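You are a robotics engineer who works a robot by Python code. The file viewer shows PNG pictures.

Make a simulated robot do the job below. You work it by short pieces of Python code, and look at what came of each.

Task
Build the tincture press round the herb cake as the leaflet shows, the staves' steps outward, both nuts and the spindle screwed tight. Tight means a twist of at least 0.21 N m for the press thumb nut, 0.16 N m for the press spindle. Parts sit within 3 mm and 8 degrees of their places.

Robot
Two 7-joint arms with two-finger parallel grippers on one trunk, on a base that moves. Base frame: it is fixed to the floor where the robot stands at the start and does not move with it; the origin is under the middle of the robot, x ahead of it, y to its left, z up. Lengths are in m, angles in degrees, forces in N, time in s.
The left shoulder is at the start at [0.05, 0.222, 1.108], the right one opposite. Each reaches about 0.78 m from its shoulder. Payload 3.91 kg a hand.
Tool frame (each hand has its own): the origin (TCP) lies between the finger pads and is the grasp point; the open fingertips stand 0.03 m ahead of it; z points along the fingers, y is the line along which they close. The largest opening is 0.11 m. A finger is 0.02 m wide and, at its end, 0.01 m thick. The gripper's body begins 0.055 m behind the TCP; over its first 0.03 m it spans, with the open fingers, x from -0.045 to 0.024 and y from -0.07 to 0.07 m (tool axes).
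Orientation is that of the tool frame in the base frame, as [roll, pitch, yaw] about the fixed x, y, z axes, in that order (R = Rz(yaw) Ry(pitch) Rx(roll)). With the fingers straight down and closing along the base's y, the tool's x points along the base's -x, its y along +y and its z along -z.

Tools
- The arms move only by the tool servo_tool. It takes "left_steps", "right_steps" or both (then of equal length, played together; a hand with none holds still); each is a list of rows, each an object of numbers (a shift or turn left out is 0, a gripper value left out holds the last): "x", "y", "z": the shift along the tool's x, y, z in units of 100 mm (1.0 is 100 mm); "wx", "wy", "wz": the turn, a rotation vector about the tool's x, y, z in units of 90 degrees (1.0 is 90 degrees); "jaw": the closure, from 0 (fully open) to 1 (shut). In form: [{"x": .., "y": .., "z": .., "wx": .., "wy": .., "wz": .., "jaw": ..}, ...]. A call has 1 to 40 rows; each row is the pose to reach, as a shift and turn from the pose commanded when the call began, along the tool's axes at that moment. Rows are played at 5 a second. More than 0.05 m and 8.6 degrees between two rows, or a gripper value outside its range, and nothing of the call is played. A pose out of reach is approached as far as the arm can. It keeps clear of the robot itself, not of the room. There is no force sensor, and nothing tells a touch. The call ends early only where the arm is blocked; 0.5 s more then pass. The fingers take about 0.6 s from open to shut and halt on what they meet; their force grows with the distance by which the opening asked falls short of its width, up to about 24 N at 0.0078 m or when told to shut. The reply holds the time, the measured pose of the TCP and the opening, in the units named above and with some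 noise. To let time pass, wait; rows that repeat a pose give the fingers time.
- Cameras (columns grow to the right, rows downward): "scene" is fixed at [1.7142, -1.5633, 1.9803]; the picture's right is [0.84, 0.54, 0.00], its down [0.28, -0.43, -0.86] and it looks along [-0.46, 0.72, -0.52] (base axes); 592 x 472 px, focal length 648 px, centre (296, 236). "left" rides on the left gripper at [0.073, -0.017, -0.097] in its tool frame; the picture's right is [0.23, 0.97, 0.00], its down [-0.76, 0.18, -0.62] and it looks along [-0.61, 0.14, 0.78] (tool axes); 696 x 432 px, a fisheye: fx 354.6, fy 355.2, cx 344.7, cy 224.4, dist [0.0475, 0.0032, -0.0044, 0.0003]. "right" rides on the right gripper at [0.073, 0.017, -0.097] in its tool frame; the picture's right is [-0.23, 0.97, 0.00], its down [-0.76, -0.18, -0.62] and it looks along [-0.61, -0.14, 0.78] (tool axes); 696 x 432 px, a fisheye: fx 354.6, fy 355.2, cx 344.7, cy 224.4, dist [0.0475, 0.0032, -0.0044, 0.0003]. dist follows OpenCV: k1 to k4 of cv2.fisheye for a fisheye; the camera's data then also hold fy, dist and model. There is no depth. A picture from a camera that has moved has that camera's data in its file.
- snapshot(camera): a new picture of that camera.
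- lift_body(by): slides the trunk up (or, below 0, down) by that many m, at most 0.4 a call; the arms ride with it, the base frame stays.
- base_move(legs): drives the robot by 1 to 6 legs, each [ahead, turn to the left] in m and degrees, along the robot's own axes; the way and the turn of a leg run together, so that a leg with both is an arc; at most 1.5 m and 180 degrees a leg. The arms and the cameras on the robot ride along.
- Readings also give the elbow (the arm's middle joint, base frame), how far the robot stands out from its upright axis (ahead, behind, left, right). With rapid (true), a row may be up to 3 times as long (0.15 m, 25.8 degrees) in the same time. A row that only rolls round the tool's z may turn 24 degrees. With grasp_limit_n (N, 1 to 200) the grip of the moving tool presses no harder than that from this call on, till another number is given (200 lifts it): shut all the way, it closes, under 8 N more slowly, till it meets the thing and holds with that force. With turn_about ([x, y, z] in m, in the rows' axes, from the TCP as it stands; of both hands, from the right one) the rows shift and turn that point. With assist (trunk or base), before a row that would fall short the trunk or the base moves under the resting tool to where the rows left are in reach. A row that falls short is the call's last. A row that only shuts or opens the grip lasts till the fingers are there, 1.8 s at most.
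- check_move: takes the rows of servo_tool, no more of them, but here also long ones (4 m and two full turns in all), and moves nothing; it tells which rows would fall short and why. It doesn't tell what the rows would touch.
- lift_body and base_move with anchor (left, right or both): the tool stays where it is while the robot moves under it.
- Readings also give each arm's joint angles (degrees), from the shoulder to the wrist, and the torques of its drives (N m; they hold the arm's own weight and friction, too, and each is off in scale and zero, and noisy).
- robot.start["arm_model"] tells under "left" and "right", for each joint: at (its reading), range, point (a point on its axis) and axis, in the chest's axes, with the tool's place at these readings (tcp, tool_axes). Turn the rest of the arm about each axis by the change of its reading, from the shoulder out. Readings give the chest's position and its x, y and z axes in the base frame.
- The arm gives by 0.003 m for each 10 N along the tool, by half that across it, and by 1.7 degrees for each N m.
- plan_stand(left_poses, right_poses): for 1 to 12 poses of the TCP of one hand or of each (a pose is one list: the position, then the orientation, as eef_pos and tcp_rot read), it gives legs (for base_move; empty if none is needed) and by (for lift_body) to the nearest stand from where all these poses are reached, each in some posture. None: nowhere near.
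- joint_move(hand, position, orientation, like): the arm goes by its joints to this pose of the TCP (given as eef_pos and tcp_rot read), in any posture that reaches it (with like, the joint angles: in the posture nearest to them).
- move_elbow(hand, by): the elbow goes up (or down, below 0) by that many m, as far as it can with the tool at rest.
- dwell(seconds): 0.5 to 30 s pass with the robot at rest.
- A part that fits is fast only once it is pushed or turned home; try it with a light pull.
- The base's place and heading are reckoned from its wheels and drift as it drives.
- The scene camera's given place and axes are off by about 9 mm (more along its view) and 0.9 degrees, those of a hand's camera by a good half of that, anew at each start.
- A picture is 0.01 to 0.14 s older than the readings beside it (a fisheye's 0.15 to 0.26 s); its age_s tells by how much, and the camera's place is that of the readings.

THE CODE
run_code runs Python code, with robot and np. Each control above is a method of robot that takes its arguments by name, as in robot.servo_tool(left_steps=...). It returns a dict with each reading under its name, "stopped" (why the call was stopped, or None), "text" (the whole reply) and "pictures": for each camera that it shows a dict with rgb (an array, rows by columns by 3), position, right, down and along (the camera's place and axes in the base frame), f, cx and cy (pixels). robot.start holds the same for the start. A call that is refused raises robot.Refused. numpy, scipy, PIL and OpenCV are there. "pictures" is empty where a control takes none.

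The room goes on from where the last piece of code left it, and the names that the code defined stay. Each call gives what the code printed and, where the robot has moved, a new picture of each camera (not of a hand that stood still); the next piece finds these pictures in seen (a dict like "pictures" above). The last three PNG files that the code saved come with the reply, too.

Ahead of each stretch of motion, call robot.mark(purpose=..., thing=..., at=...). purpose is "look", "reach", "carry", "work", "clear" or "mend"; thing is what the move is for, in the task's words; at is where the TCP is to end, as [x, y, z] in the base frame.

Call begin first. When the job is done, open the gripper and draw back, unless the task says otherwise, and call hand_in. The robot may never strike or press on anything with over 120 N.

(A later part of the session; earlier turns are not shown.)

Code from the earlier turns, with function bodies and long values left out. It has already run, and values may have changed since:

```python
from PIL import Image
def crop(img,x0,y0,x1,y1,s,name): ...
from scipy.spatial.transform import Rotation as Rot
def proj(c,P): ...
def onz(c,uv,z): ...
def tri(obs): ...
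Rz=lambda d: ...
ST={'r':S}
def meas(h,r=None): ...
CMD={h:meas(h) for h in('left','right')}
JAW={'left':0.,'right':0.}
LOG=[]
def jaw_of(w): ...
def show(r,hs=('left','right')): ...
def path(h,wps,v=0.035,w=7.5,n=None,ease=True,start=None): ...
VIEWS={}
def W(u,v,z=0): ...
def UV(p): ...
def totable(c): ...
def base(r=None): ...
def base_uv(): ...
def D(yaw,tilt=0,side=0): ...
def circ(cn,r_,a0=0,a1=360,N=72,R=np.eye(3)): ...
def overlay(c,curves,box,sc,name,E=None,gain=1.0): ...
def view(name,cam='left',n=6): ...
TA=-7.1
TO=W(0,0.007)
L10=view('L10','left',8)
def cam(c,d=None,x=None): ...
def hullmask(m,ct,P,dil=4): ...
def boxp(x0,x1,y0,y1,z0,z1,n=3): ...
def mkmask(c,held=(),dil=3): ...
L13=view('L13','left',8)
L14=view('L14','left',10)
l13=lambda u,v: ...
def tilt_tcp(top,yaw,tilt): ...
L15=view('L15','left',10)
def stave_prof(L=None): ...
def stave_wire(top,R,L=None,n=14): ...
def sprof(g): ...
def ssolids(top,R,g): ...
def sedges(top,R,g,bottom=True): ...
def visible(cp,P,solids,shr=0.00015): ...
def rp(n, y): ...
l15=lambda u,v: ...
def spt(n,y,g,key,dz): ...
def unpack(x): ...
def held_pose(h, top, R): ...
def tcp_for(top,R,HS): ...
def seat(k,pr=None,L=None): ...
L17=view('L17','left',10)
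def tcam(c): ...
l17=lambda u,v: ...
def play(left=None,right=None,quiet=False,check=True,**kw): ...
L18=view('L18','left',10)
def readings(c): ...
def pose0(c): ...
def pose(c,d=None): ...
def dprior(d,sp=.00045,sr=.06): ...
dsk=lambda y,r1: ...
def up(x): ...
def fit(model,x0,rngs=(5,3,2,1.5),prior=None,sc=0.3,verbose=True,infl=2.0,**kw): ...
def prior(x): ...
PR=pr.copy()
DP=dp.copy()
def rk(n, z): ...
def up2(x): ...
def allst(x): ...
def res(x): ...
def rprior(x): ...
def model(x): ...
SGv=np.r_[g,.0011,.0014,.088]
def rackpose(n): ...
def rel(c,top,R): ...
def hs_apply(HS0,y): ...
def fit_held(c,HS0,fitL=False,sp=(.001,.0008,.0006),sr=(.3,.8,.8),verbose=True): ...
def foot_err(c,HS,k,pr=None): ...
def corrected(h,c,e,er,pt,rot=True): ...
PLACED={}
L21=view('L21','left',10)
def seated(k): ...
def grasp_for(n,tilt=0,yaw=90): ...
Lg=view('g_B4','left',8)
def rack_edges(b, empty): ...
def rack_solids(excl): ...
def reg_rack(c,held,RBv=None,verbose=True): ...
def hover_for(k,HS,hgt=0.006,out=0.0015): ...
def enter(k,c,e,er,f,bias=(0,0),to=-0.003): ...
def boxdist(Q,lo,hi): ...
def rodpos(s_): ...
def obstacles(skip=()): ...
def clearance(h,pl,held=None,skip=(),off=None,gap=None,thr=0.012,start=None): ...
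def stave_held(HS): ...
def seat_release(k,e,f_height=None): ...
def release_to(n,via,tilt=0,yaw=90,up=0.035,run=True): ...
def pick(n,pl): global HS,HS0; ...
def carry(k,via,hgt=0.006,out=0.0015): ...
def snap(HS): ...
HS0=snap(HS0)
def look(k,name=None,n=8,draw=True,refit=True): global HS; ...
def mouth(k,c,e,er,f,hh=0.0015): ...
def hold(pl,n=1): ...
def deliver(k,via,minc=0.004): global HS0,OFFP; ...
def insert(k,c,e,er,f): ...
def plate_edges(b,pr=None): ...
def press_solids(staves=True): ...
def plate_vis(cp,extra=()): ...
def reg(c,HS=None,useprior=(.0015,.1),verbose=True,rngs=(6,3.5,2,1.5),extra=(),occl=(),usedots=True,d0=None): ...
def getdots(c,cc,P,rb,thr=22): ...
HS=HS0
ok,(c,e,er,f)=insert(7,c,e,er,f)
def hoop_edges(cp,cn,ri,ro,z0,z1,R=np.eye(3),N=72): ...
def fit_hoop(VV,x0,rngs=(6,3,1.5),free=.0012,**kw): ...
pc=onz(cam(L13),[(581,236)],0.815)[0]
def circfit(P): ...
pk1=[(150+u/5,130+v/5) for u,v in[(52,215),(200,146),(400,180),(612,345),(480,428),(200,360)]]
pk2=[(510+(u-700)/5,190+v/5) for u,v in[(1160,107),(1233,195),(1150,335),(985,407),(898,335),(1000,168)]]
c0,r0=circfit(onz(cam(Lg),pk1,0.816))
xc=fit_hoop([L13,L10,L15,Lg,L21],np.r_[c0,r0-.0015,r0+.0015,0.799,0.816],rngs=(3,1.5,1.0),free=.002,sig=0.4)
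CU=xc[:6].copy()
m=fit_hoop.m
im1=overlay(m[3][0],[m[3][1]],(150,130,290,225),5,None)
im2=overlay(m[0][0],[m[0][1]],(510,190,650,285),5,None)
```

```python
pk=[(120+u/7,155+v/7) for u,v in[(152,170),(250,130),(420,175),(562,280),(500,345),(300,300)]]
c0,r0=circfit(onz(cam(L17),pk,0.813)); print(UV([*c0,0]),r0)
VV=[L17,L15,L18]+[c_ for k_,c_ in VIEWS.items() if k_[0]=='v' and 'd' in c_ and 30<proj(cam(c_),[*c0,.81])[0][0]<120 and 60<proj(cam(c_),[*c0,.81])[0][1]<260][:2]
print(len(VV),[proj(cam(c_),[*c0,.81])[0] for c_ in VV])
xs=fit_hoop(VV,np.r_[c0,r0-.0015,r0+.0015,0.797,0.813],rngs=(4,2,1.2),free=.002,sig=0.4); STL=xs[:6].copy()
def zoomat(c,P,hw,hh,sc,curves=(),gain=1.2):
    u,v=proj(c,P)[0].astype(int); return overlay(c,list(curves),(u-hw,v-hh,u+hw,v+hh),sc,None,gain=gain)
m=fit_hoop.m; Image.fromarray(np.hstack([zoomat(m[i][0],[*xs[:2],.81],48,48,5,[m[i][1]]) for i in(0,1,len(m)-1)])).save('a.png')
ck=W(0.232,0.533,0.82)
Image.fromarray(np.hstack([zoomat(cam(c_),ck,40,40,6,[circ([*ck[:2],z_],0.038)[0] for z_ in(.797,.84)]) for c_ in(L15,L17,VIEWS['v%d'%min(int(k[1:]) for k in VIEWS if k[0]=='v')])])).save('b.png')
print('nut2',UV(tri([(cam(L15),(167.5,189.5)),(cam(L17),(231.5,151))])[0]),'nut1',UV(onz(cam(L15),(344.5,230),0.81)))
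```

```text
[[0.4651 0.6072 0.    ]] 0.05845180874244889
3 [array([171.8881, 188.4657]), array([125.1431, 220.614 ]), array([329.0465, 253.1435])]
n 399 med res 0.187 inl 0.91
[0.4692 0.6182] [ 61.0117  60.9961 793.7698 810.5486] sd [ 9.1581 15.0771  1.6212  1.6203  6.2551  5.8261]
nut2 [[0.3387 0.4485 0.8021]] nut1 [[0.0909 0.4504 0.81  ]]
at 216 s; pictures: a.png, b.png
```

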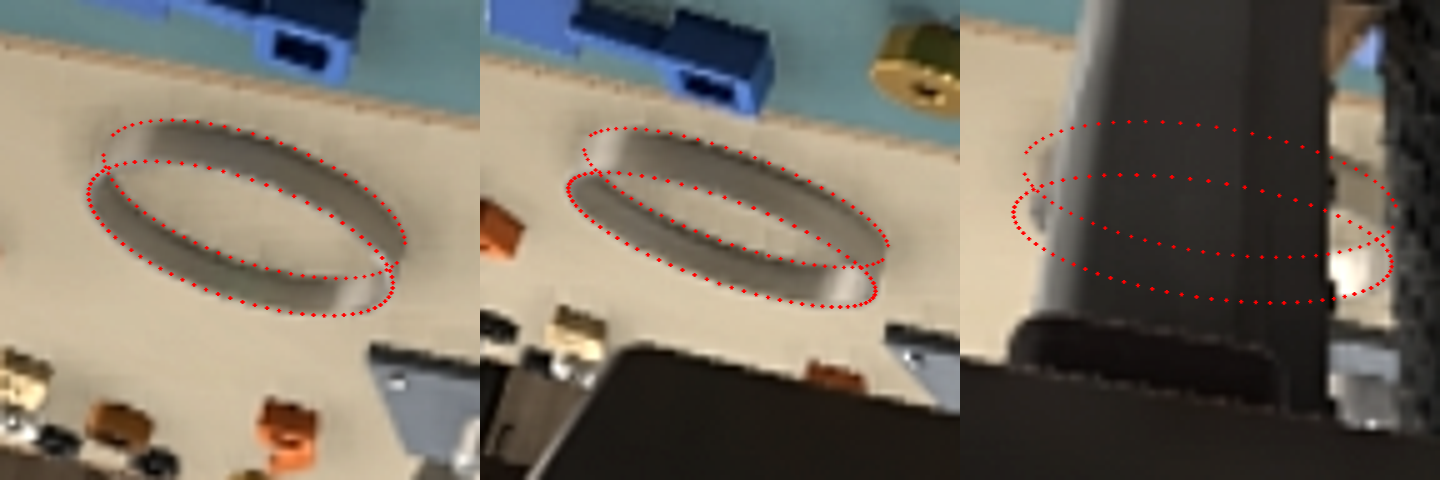

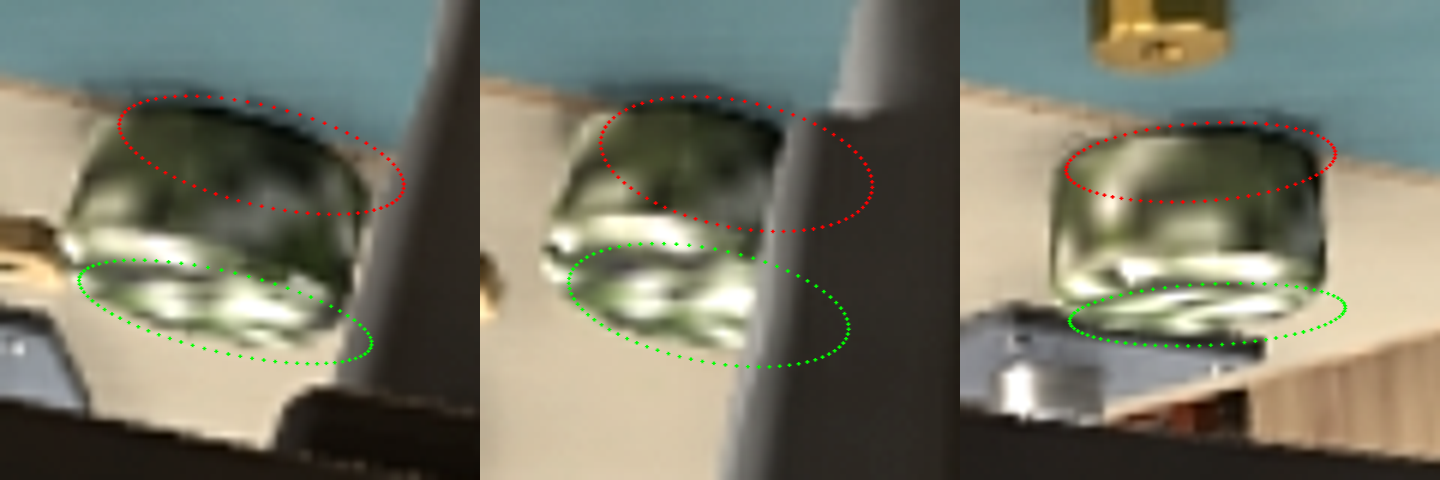

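```python
g,Rg=CMD['left']; jo=jaw_of(0.02); tgt=W(0.50,0.25,1.05)
robot.mark(purpose='clear',thing='press stave',at=[float(v) for v in tgt])
j0=JAW['left']; JAW['left']=jo
pl=[(g,Rg,jo)]+path('left',[(g+[0,0,0.05],Rg,None,.6),(W(0.535,0.19,1.025),D(166),None),(tgt,D(172),jaw_of(0.03))]); JAW['left']=j0
clearance('left',pl,gap=0.008)
r=play(left=hold(pl))
c=view('ring','left',8); reg(c,None)
overlay(cam(c),[],(300,0,560,190),5.5,'a.png',gain=1.3)
ST_top={}
for k in range(10):
    t0,R0_=seated(k); sol_=sum([ssolids(*seated(j),SGv) for j in range(10)],[]); P0,_=sedges(t0,R0_,SGv); vis=visible(cam(c)['position'],P0,sol_)&(P0[:,2]>0.83); cc=cam(c)
    y=fit(lambda y:[(cc,*[a_[vis] for a_ in sedges(t0+y,R0_,SGv)])],np.zeros(3),rngs=(3,1.5),prior=lambda y:list(y/np.array([.002,.002,.002])),verbose=False,thr=3); print(k,np.round(y@R0_*1000,1),end='; ')
ce=totable(cam(L14)); print(onz(ce,[(230+u/3.5,v/3.5) for u,v in[(800,45),(1000,130),(1228,243)]],0.798))
```

```text
rows 10 clearance: {'st8': (7.9, 'f-', 0), 'st6': (6.3, 'f-', 0), 'st7': (0.0, 'f+', 0)}
t 219.5 stopped None base [0.9097, -0.7165, 73.6] chest [0.9093, -0.7174, 1.1054]
  left [0.9897, -0.2089, 1.0482] [179.8, -0.3, -14.8] gap 0.03 q [105.6, 15.9, -89.2, 69.4, -77.2, 99.8, -33.8] tau [13.22, 0.52, 4.83, -1.77, -0.07, -0.17, 0.02] elb [0.7262, -0.3204, 1.1832]
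  err mm (table axes) left [-1.9  2.6 -1.8] deg [-0.24 -0.27  0.3 ]
n 100 med res 0.21 inl 0.88
dots 12 [-0.04  0.02]
reg d mm [ 0.06  0.13 -0.37] [ 0.05  0.03 -0.04]
0 [0. 0. 0.]; 1 [0. 0. 0.]; 2 [0. 0. 0.]; 3 [-0.3  0.5 -0.3]; 4 [-0.6 -0.6  0.8]; 5 [-0.  -0.   1.1]; 6 [ 0.1  0.1 -0.9]; 7 [-0.1 -0.2 -0.6]; 8 [ 0.7 -0.7  0.5]; 9 [0. 0. 0.]; [[0.1311 0.0006 0.798 ]
 [0.0784 0.0018 0.798 ]
 [0.0057 0.0028 0.798 ]]
at 220 s; pictures: scene, left, a.png
```

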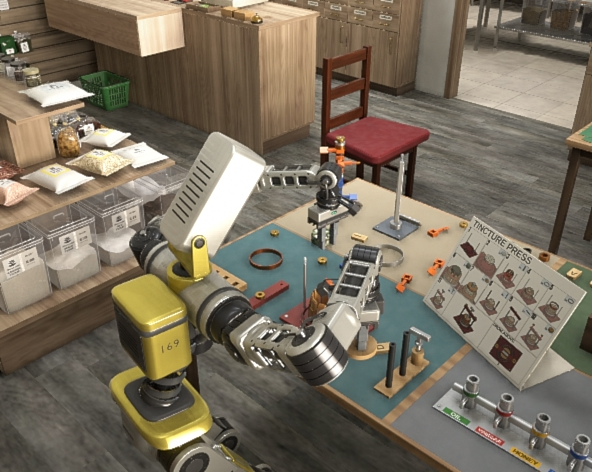

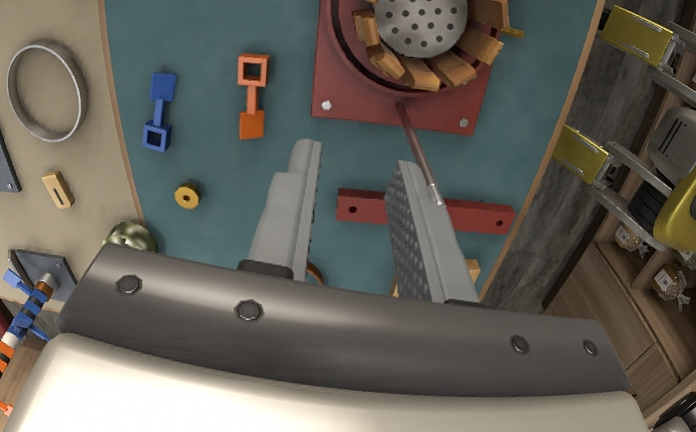

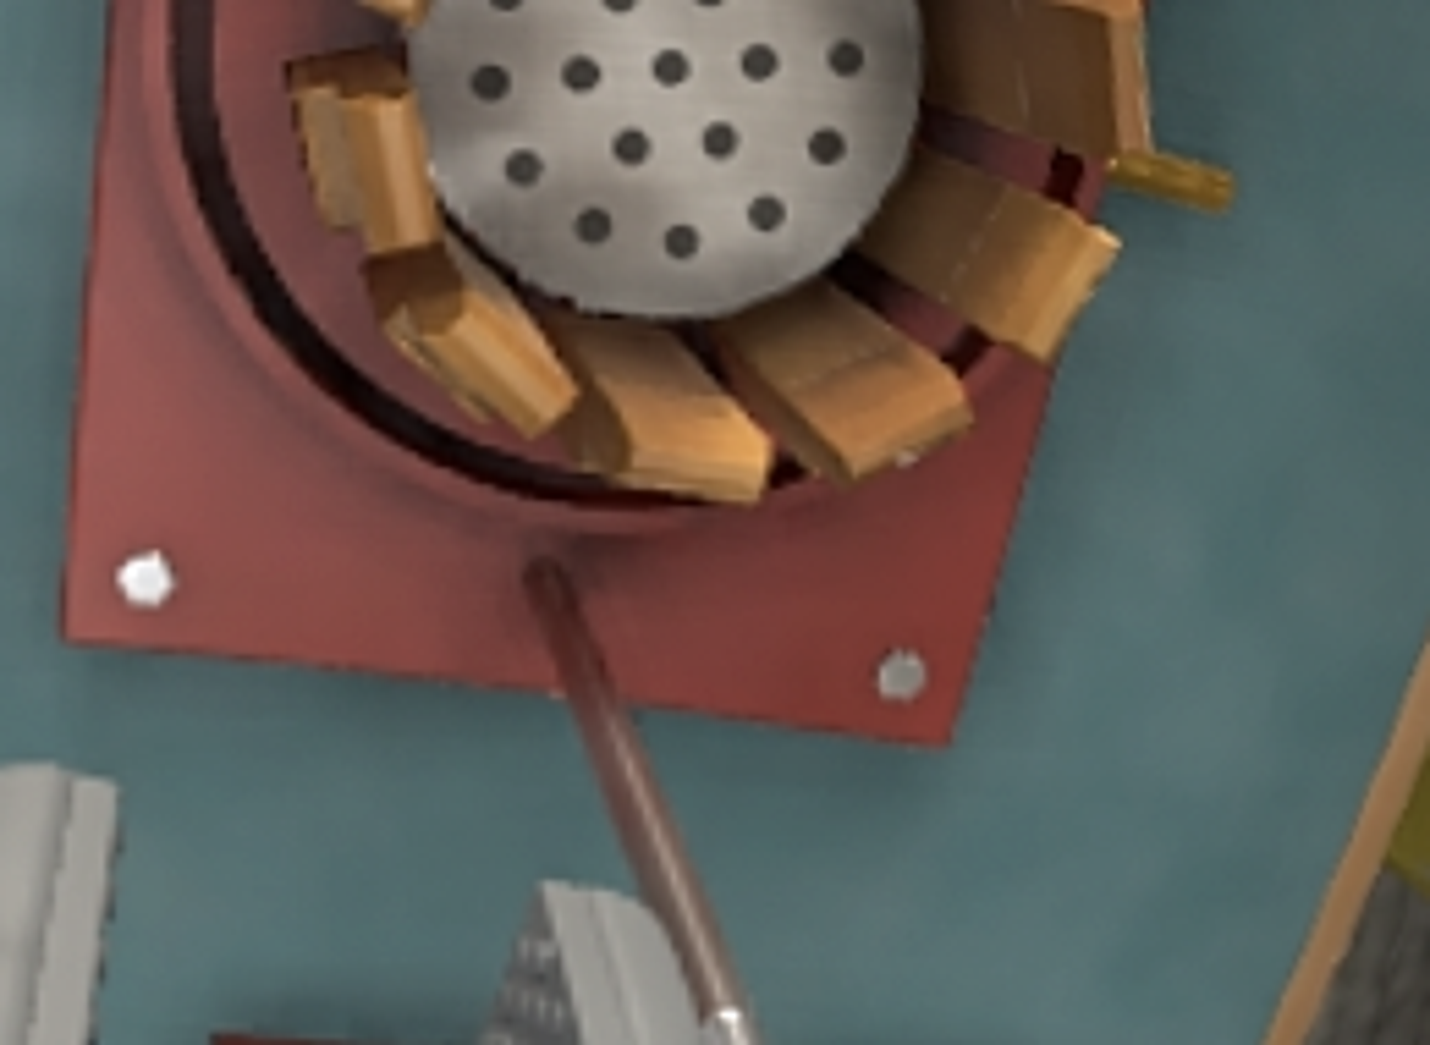

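```python
cr=VIEWS['ring']
xs=fit_hoop([cr,L17,L15],np.r_[W(0.465,0.609)[:2],0.058,0.0615,0.798,0.814],rngs=(4,2,1.2),free=.0012,sig=0.4); STL=xs[:6].copy()
print('nut2',UV(onz(cam(cr),(187,197.5),0.81)))
def drive_anchor(legs,h='left'):
    keep=CMD[h]; b0=base(); r=robot.base_move(legs=[[float(a_),float(b_)] for a_,b_ in legs],anchor=h); ST['r']=r; LOG.append(r); b1=base(); dR=Rz(b1[2]-b0[2])
    for k in CMD:
        if k!=h: p,R=CMD[k]; CMD[k]=(np.r_[b1[:2],0]+dR@(p-np.r_[b0[:2],0]),dR@R)
        print(k,'meas-cmd',np.round((meas(k)[0]-CMD[k][0])@Rz(TA)*1000,1),np.round(np.degrees(Rot.from_matrix(meas(k)[1]@CMD[k][1].T).as_rotvec()),2))
    show(r); print('table coords',base_uv()); print([l_ for l_ in r['text'].split('\n') if not l_.startswith(('left_','right_','chest','time'))]); return r
robot.mark(purpose='reach',thing='steel hoop',at=[float(v) for v in W(0.465,0.55,0.835)])
r=drive_anchor([[0,-56]])
```

```text
n 586 med res 0.2 inl 0.88
[0.4625 0.6021] [ 59.0224  58.975  798.7671 814.9649] sd [0.9434 1.7031 0.2411 0.2402 1.1233 1.0809]
nut2 [[0.3314 0.4277 0.81  ]]
left meas-cmd [-7.9  1.9 -2.2] [ 0.02 -0.32  0.8 ]
right meas-cmd [ 1.  -0.3 -3. ] [0.2  0.01 0.2 ]
t 226.0 stopped None base [0.908, -0.7187, 32.5] chest [0.9081, -0.7163, 1.1088]
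  left [0.9837, -0.2088, 1.0478] [-179.9, -0.3, -14.3] gap 0.03 q [112.0, 83.4, -87.4, 113.5, -77.3, 110.9, -14.2] tau [6.63, -2.72, 4.91, -1.39, -0.06, -0.1, 0.02] elb [0.7148, -0.2306, 1.1272]
  right [1.3139, -0.8524, 1.077] [179.8, 0.0, -177.3] gap 0.025 q [18.7, 119.8, 3.4, 128.3, -53.2, 89.6, -116.0] tau [3.77, 7.58, 4.13, -3.3, -0.03, -0.01, -0.03] elb [1.1868, -1.108, 1.2561]
table coords [ 0.48   -0.2634 39.6   ]
['trunk travel left (down, up): [-0.351, 0.131]', 'robot x, y, heading: [0.908, -0.7187, 32.5]', 'stands out: [0.424, 0.293, 0.576, 0.554]', 'cut short: leg 1']
at 226 s; pictures: scene, right, left
```

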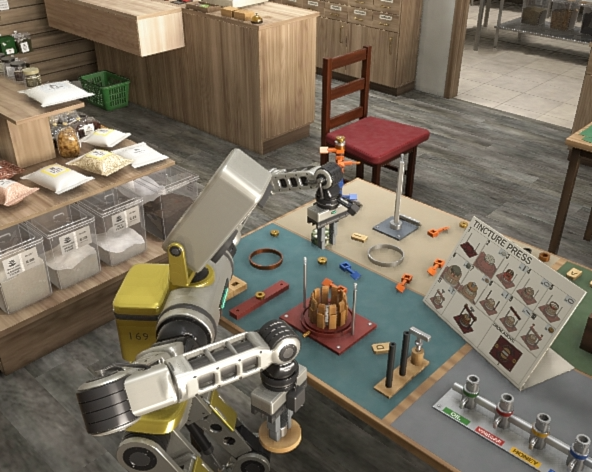

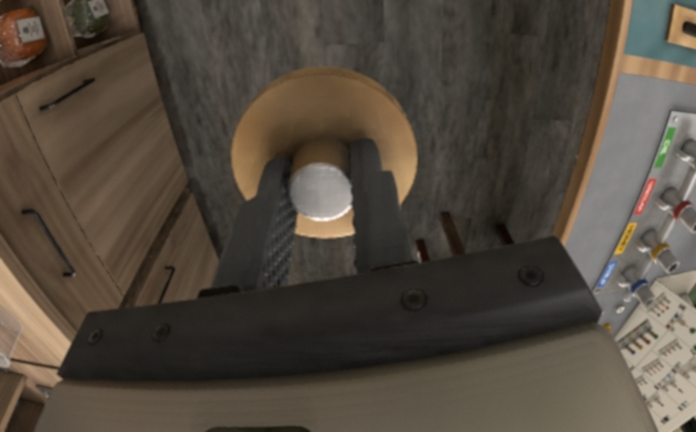

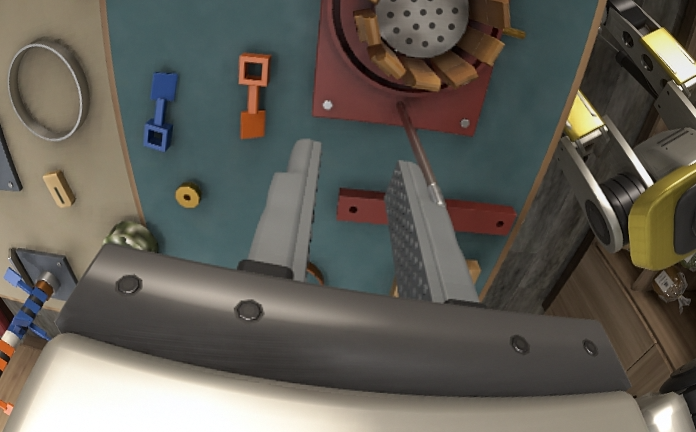

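```python
def rebase(dR,dt):
    """models -> dR@p+dt (dR about z)"""
    global TO,TA,PR,DP,CU,STL
    a_=np.degrees(np.arctan2(dR[1,0],dR[0,0])); f=lambda p:dR@np.array(p)+dt
    TO=f(TO); TO[2]=0; TA+=a_; PR=np.r_[f(PR[:3]),PR[3]+a_]; DP=np.r_[f(DP[:3]),DP[3]+np.radians(a_)]
    for X in(CU,STL): X[:2]=f([X[0],X[1],0])[:2]
    for k in PLACED: PLACED[k]=seated(k)
    for c_ in VIEWS.values():
        if 'p0' in c_ and not c_.get('keep'):
            p,R=c_['p0']; c_['p0']=(f(p),dR@R)
            if 'd' in c_: c_['d']=np.r_[dR@c_['d'][:3],dR@c_['d'][3:]]
def rebase_from(c):
    """make the models agree with view c's own pose readings (x,y,yaw)"""
    p0,R0_=pose0(c); p1,R1_=pose(c); a_=-np.degrees(c['d'][5]); dR=Rz(a_); dt=p0-dR@p1; dt[2]=0
    for c_ in VIEWS.values():
        if 'r' in c_ and c_['cam']!='scene': pose0(c_)
    c['keep']=True; rebase(dR,dt); c['keep']=False; c['d']=np.r_[0,0,c['d'][2],c['d'][3:5],0]; print('rebased by',round(a_,2),'deg',np.round((p0-p1)[:2]*1000,1))
c=view('t1','left',8); p_,R_=pose(cr); p0_,R0_=pose0(c); d0=np.r_[p_-p0_,Rot.from_matrix(R_@R0_.T).as_rotvec()]
def reg_free(c,d0=None,**kw):
    global dprior
    old=dprior; dprior=lambda d,sp=0,sr=0:list(d[:2]/.01)+[d[2]/.0015]+list(d[3:5]/np.radians(.1))+[d[5]/np.radians(1.5)]
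    try: reg(c,None,d0=d0,**kw)
    finally: dprior=old
reg_free(c,d0); rebase_from(c); print(base_uv(),UV(CMD['left'][0]),UV(pose(c)[0]))
cc=totable(cam(c)); print('hip',onz(cc,[(584,190),(590,215),(600,232),(572,160)],0.785),'plate',onz(cc,[(630,255),(632,220)],0.85),'edge',onz(cc,[(560,150),(540,200)],0.798))
crop(c['rgb'],500,40,696,300,4.5,'a.png')
```

```text
n 101 med res 0.163 inl 0.88
dots 12 [-0.03 -0.01]
reg d mm [ 5.93  0.03 -0.16] [ 0.03  0.02 -0.48]
rebased by 0.48 deg [-5.9  0.7]
[ 0.4816 -0.2633 39.1202] [[0.5059 0.25   1.05  ]] [[0.498  0.2522 1.0477]]
hip [[ 0.3843 -0.0826  0.785 ]
 [ 0.3458 -0.1172  0.785 ]
 [ 0.3177 -0.1566  0.785 ]
 [ 0.4238 -0.0401  0.785 ]] plate [[ 0.3294 -0.1662  0.85  ]
 [ 0.3872 -0.1252  0.85  ]] edge [[ 0.4386 -0.0056  0.798 ]
 [ 0.3667 -0.0082  0.798 ]]
at 226 s; pictures: a.png
```

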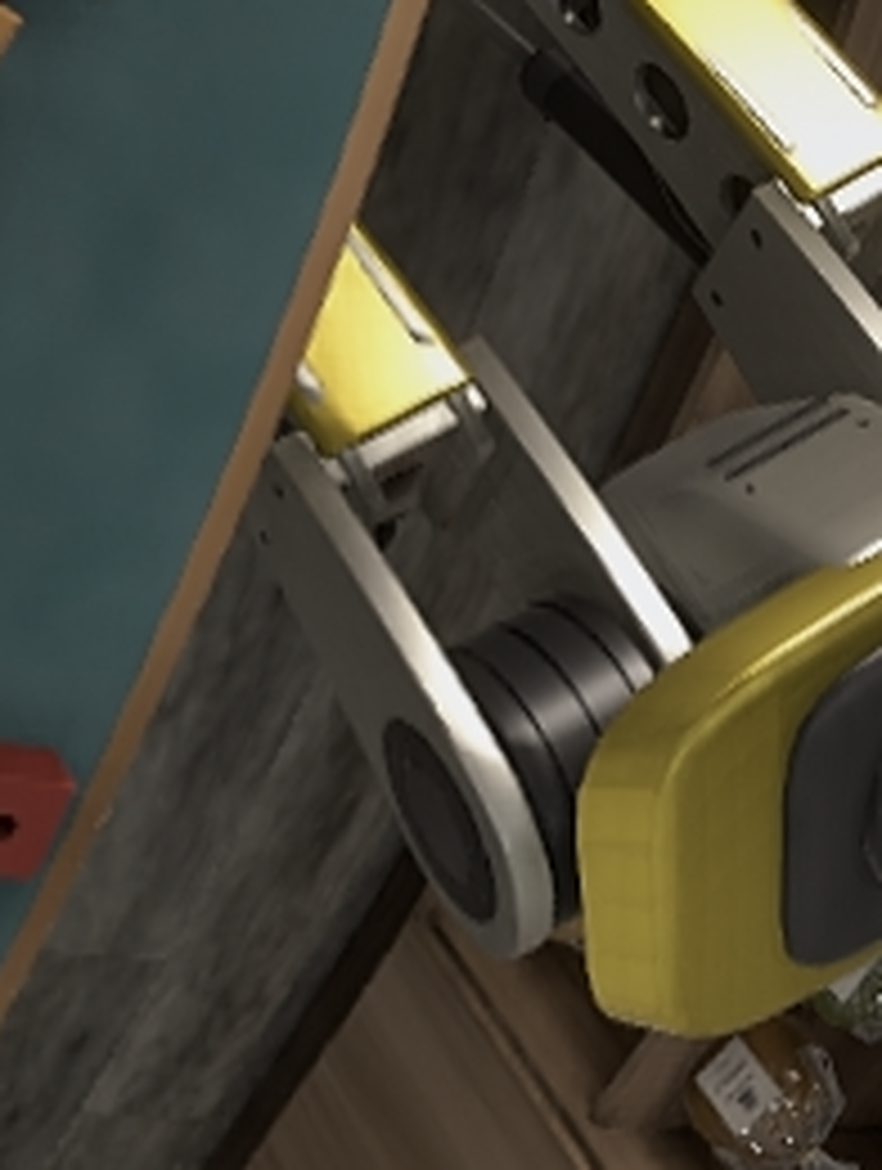

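```python
OFFP=Rz(TA)@np.array([-0.0013,0.0015,-0.002])
CMD['left']=(pose0(c)[0]-OFFP,Rz(0.48)@CMD['left'][1])
pl=path('left',[(W(0.455,0.445,0.99),D(180),jaw_of(0.026))])
r=play(left=pl)
r=drive_anchor([[0.025,-14]])
c=view('t2','left',8); crop(c['rgb'],0,0,696,300,2,'a.png')
```

```text
t 228.1 stopped None base [0.908, -0.7187, 32.4] chest [0.9081, -0.7165, 1.1088]
  left [0.9618, -0.0127, 0.9876] [180.0, -0.5, -6.5] gap 0.0264 q [100.6, 74.9, -90.2, 66.3, -91.1, 100.1, -47.6] tau [8.72, -1.2, 4.89, -0.37, -0.12, -0.21, 0.05] elb [0.7584, -0.2129, 1.1266]
  err mm (table axes) left [-1.3 -0.8 -2.4] deg [ 0.   -0.5   0.12]
left meas-cmd [-4.   0.5 -1.2] [-0.13 -0.29  0.32]
right meas-cmd [ 0.9 -1.9 -1.6] [ 0.22  0.06 -0.2 ]
t 231.3 stopped None base [0.9286, -0.7063, 18.6] chest [0.9299, -0.7064, 1.1071]
  left [0.9593, -0.0111, 0.9888] [179.9, -0.3, -6.3] gap 0.0264 q [103.8, 102.7, -86.0, 79.1, -96.2, 106.5, -49.4] tau [2.63, -2.66, 5.25, -0.35, -0.09, -0.06, 0.01] elb [0.7714, -0.2127, 1.0999]
  right [1.2907, -0.9344, 1.0784] [179.8, -0.1, 168.5] gap 0.025 q [18.6, 120.4, 3.4, 128.1, -52.8, 89.4, -116.1] tau [2.96, 7.74, 4.43, -3.22, 0.09, -0.05, 0.04] elb [1.1031, -1.152, 1.2571]
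table coords [ 0.5007 -0.2486 25.2202]
['trunk travel left (down, up): [-0.35, 0.133]', 'robot x, y, heading: [0.9286, -0.7063, 18.6]', 'stands out: [0.346, 0.293, 0.711, 0.553]']
at 231 s; pictures: scene, right, left, a.png
```

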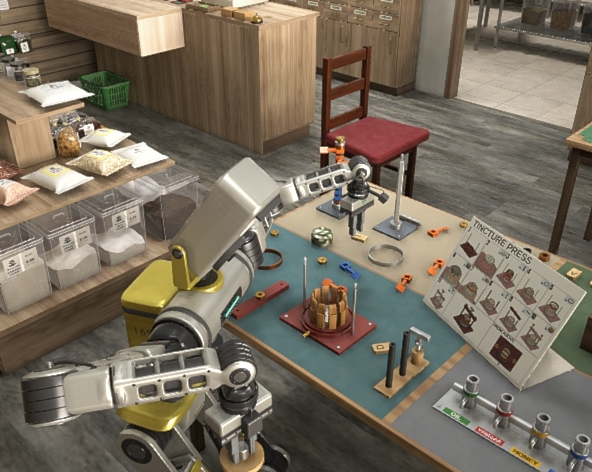

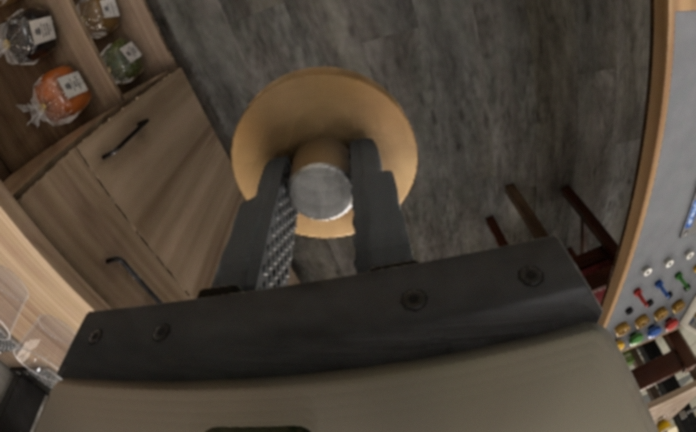

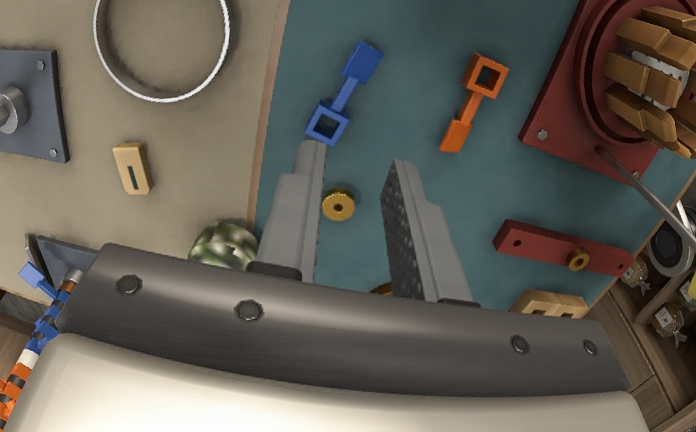

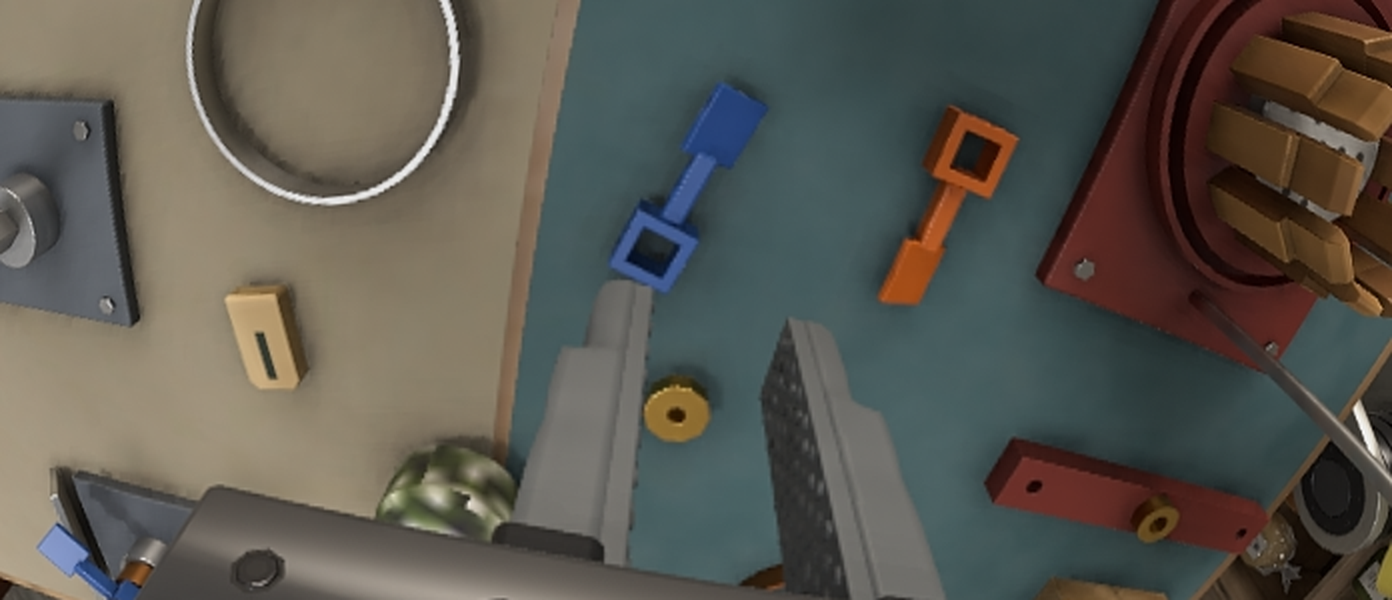

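```python
import inspect
import dis, types
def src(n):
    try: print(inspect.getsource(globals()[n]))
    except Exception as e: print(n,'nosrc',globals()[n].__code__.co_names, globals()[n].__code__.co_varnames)
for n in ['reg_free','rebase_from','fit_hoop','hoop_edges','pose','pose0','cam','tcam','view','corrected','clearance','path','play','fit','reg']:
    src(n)
print(c.keys())
```

```text
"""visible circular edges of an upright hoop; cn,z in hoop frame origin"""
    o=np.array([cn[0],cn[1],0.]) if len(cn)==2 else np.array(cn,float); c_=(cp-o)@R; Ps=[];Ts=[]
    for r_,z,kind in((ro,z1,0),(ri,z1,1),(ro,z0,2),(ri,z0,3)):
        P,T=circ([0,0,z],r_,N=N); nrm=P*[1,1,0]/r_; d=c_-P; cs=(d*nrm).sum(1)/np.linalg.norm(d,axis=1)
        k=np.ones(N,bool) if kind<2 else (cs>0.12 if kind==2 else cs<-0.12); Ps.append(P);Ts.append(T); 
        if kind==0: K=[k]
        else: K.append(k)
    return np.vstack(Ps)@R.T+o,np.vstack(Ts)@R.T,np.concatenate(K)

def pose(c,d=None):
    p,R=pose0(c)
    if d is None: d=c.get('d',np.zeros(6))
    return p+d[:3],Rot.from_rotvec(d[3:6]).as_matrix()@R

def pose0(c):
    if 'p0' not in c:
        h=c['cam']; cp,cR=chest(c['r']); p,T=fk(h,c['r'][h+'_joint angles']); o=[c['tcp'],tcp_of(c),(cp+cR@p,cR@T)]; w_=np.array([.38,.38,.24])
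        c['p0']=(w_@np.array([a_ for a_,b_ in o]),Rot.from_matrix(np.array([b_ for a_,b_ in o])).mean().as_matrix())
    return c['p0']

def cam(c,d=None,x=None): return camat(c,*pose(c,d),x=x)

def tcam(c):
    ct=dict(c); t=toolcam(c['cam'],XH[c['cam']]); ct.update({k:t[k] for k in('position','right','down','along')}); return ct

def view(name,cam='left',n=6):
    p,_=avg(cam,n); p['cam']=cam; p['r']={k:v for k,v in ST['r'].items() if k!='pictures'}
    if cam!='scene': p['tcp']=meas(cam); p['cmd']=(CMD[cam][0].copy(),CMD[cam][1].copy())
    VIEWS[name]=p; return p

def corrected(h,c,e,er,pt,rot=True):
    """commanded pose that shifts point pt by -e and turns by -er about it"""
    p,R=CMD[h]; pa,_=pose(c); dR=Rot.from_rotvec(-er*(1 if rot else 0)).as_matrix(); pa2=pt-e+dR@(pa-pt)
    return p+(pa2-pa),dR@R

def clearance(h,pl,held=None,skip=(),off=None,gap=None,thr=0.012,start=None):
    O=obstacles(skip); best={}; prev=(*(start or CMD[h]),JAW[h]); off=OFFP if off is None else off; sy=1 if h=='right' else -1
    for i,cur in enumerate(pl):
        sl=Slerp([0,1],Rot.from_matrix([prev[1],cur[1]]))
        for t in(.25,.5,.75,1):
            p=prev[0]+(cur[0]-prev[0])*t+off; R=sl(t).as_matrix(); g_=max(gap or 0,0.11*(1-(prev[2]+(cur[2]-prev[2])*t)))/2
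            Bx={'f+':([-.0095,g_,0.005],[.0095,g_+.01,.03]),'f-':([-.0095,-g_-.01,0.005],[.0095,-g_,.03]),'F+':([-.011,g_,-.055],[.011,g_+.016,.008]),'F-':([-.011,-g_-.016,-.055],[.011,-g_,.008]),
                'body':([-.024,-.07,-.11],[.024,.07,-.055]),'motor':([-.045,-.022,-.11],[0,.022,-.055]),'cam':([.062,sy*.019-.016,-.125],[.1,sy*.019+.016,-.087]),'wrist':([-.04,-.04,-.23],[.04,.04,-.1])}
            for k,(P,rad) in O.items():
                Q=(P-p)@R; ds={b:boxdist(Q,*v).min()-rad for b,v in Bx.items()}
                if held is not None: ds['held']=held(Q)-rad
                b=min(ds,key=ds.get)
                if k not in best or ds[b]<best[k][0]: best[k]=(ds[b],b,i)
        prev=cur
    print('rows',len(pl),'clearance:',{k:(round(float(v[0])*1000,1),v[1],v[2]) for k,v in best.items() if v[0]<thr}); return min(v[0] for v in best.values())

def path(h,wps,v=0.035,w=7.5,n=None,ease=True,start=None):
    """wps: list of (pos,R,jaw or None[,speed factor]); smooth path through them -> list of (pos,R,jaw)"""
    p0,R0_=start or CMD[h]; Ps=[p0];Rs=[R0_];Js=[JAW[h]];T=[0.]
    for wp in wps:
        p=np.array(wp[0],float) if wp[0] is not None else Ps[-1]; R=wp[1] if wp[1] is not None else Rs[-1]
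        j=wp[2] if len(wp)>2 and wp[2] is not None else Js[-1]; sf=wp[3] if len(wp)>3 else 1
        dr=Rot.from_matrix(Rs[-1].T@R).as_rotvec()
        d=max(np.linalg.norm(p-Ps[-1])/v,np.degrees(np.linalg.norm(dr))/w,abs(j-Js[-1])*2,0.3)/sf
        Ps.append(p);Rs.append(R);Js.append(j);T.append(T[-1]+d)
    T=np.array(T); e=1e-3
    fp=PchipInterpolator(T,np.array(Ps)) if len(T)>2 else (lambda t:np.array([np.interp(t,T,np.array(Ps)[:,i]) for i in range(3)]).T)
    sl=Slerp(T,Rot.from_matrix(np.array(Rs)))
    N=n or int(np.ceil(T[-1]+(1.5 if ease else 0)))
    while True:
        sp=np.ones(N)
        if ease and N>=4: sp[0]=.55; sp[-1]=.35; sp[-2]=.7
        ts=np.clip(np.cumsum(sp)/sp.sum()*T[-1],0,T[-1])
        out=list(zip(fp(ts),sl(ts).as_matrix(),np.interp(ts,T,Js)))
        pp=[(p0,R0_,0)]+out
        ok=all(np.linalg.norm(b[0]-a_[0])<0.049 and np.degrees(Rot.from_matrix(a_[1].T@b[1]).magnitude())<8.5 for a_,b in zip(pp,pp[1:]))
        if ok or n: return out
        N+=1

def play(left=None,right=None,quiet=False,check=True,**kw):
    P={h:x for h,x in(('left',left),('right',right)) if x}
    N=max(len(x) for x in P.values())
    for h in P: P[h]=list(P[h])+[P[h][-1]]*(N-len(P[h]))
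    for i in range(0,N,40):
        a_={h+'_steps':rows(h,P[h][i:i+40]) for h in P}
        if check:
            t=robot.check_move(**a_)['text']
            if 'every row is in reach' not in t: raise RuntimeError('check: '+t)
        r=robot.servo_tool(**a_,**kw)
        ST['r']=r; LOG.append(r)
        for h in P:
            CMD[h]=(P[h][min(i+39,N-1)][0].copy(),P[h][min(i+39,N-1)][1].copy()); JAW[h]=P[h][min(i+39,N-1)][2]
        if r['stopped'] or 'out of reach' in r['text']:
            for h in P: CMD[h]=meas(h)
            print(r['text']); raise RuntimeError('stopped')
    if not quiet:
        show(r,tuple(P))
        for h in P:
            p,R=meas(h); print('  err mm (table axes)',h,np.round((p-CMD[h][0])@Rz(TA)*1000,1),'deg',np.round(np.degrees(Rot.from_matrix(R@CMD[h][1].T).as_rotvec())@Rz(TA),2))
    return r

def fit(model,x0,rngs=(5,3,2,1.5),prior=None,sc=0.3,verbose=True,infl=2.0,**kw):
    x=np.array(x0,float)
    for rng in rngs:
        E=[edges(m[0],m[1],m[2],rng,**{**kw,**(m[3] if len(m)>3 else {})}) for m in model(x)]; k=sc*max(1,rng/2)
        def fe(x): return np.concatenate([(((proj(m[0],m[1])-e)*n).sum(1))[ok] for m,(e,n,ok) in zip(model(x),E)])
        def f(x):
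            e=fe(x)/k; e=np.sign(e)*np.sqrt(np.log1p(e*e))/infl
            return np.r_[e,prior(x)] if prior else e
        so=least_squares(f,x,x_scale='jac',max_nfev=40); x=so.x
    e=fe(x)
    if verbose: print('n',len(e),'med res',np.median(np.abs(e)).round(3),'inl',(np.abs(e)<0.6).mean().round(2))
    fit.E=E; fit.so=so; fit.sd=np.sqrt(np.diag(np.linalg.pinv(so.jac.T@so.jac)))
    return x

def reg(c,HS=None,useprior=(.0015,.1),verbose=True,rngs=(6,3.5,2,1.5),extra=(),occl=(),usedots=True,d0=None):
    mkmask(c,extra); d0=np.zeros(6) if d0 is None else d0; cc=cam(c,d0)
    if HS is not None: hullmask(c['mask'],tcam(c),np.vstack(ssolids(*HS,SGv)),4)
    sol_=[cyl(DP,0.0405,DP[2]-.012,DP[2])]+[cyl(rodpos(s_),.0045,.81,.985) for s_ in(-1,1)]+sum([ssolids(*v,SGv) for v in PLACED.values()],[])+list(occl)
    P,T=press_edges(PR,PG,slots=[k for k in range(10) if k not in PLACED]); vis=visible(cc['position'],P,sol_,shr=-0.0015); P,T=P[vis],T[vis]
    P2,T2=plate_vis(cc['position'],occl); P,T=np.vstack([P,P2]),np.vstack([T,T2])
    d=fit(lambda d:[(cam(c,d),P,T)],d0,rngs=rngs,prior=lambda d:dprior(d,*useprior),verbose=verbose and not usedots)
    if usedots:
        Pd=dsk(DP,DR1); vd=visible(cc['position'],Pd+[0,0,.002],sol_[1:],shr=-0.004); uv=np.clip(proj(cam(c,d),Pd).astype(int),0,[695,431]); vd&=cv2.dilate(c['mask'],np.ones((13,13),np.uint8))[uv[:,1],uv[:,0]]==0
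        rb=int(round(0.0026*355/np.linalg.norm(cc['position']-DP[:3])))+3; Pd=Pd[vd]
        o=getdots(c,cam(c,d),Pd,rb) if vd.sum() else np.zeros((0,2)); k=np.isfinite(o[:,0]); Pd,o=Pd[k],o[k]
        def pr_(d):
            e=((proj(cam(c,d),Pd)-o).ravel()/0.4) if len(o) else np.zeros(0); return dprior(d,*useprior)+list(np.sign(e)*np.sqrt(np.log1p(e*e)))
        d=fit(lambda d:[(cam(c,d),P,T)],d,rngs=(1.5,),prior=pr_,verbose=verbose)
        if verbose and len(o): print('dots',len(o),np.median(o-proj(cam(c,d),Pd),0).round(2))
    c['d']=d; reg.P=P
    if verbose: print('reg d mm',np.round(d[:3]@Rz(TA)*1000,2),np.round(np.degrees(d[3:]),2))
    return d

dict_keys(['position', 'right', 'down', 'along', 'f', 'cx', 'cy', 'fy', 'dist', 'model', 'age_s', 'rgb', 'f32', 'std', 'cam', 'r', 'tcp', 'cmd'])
at 231 s; pictures: none, as the robot has not moved
```

```python
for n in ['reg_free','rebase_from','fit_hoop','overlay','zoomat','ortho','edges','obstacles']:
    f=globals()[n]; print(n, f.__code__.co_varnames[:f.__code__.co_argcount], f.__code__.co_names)
c=VIEWS['t2']
Image.fromarray(c['rgb']).resize((1392,864),Image.LANCZOS).save('/tmp/a.png')
d=reg_free(c); print(d)
```

```text
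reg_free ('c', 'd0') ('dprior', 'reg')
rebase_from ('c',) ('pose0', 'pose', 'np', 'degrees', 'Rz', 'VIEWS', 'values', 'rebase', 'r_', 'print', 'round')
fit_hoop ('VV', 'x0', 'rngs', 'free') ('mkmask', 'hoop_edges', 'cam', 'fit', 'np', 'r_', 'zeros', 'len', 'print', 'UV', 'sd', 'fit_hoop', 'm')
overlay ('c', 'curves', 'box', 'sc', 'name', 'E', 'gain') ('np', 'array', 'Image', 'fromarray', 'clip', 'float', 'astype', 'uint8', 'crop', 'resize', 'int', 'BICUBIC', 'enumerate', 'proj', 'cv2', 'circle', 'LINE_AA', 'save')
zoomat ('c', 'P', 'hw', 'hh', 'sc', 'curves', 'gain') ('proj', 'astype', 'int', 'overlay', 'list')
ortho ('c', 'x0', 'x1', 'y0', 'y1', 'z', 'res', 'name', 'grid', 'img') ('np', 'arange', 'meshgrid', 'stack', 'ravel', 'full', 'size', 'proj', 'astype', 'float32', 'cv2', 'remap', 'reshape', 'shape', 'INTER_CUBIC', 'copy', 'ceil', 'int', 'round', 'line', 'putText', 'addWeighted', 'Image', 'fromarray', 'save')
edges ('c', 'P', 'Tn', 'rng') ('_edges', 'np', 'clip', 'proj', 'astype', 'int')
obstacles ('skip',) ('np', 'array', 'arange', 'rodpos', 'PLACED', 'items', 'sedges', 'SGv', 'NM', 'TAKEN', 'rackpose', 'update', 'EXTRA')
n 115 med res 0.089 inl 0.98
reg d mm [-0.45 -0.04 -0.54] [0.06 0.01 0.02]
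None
at 231 s; pictures: a.png
```

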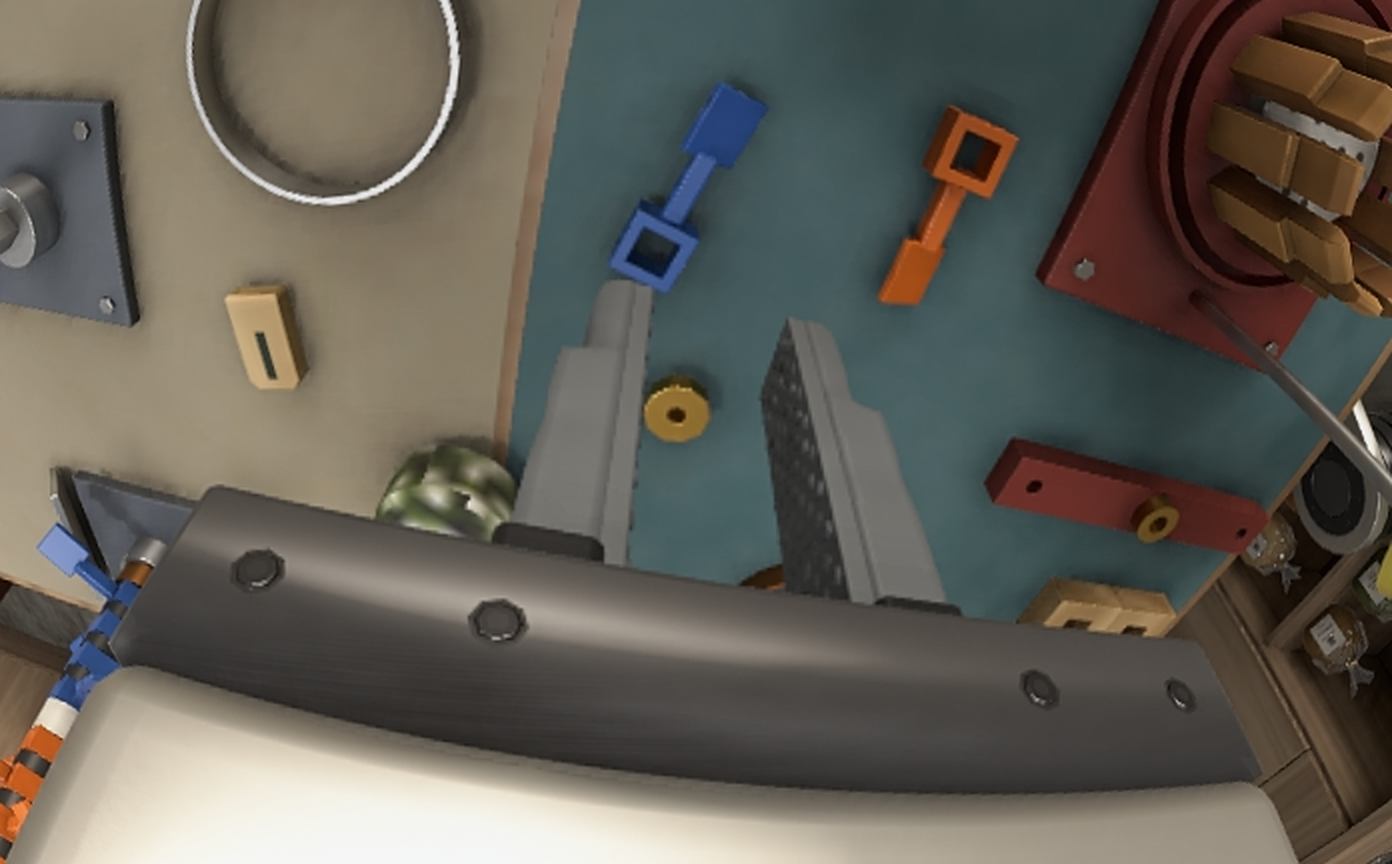

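```python
cc=cam(c)
P,T,K=hoop_edges(cc['position'],STL[:2],0.0575,0.061,STL[4],STL[5])
rp=np.array([[*rodpos(-1)[:2],z] for z in np.arange(.81,.985,.005)])
overlay(c,[reg.P,rp],(500,0,696,260),5,'/tmp/a.png')
overlay(c,[P[K]],(80,0,250,120),7,'/tmp/b.png')
print(UV(pose0(c)[0]), UV(CMD['left'][0]), UV(meas('left')[0]), UV(np.r_[PR[:2],0]),UV(np.r_[STL[:2],0]))
print(np.round(Rot.from_matrix(pose0(c)[1]@D(180).T).as_rotvec(degrees=True),2), np.round(Rot.from_matrix(CMD['left'][1]@D(180).T).as_rotvec(degrees=True),2))
print(ST['r']['text'])
```

```text
[[0.4516 0.4459 0.9883]] [[0.455 0.445 0.99 ]] [[0.451  0.4455 0.9888]] [[0.5544 0.1986 0.    ]] [[0.4625 0.6021 0.    ]]
[-0.17 -0.26  0.37] [0. 0. 0.]
time: 231.3
left_eef_pos: [0.9593, -0.0111, 0.9888]
left_tcp_rot: [179.9, -0.3, -6.3]
left_finger_gap: 0.0264
left_joint angles: [103.8, 102.7, -86.0, 79.1, -96.2, 106.5, -49.4]
left_joint torques: [2.63, -2.66, 5.25, -0.35, -0.09, -0.06, 0.01]
left_elbow: [0.7714, -0.2127, 1.0999]
right_eef_pos: [1.2907, -0.9344, 1.0784]
right_tcp_rot: [179.8, -0.1, 168.5]
right_finger_gap: 0.025
right_joint angles: [18.6, 120.4, 3.4, 128.1, -52.8, 89.4, -116.1]
right_joint torques: [2.96, 7.74, 4.43, -3.22, 0.09, -0.05, 0.04]
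right_elbow: [1.1031, -1.152, 1.2571]
trunk travel left (down, up): [-0.35, 0.133]
robot x, y, heading: [0.9286, -0.7063, 18.6]
stands out: [0.346, 0.293, 0.711, 0.553]
chest position: [0.9299, -0.7064, 1.1071]
chest axes: [[0.948, 0.3182, -0.0001], [-0.3182, 0.948, 0.0], [0.0001, 0.0, 1.0]]
at 231 s; pictures: a.png, b.png
```

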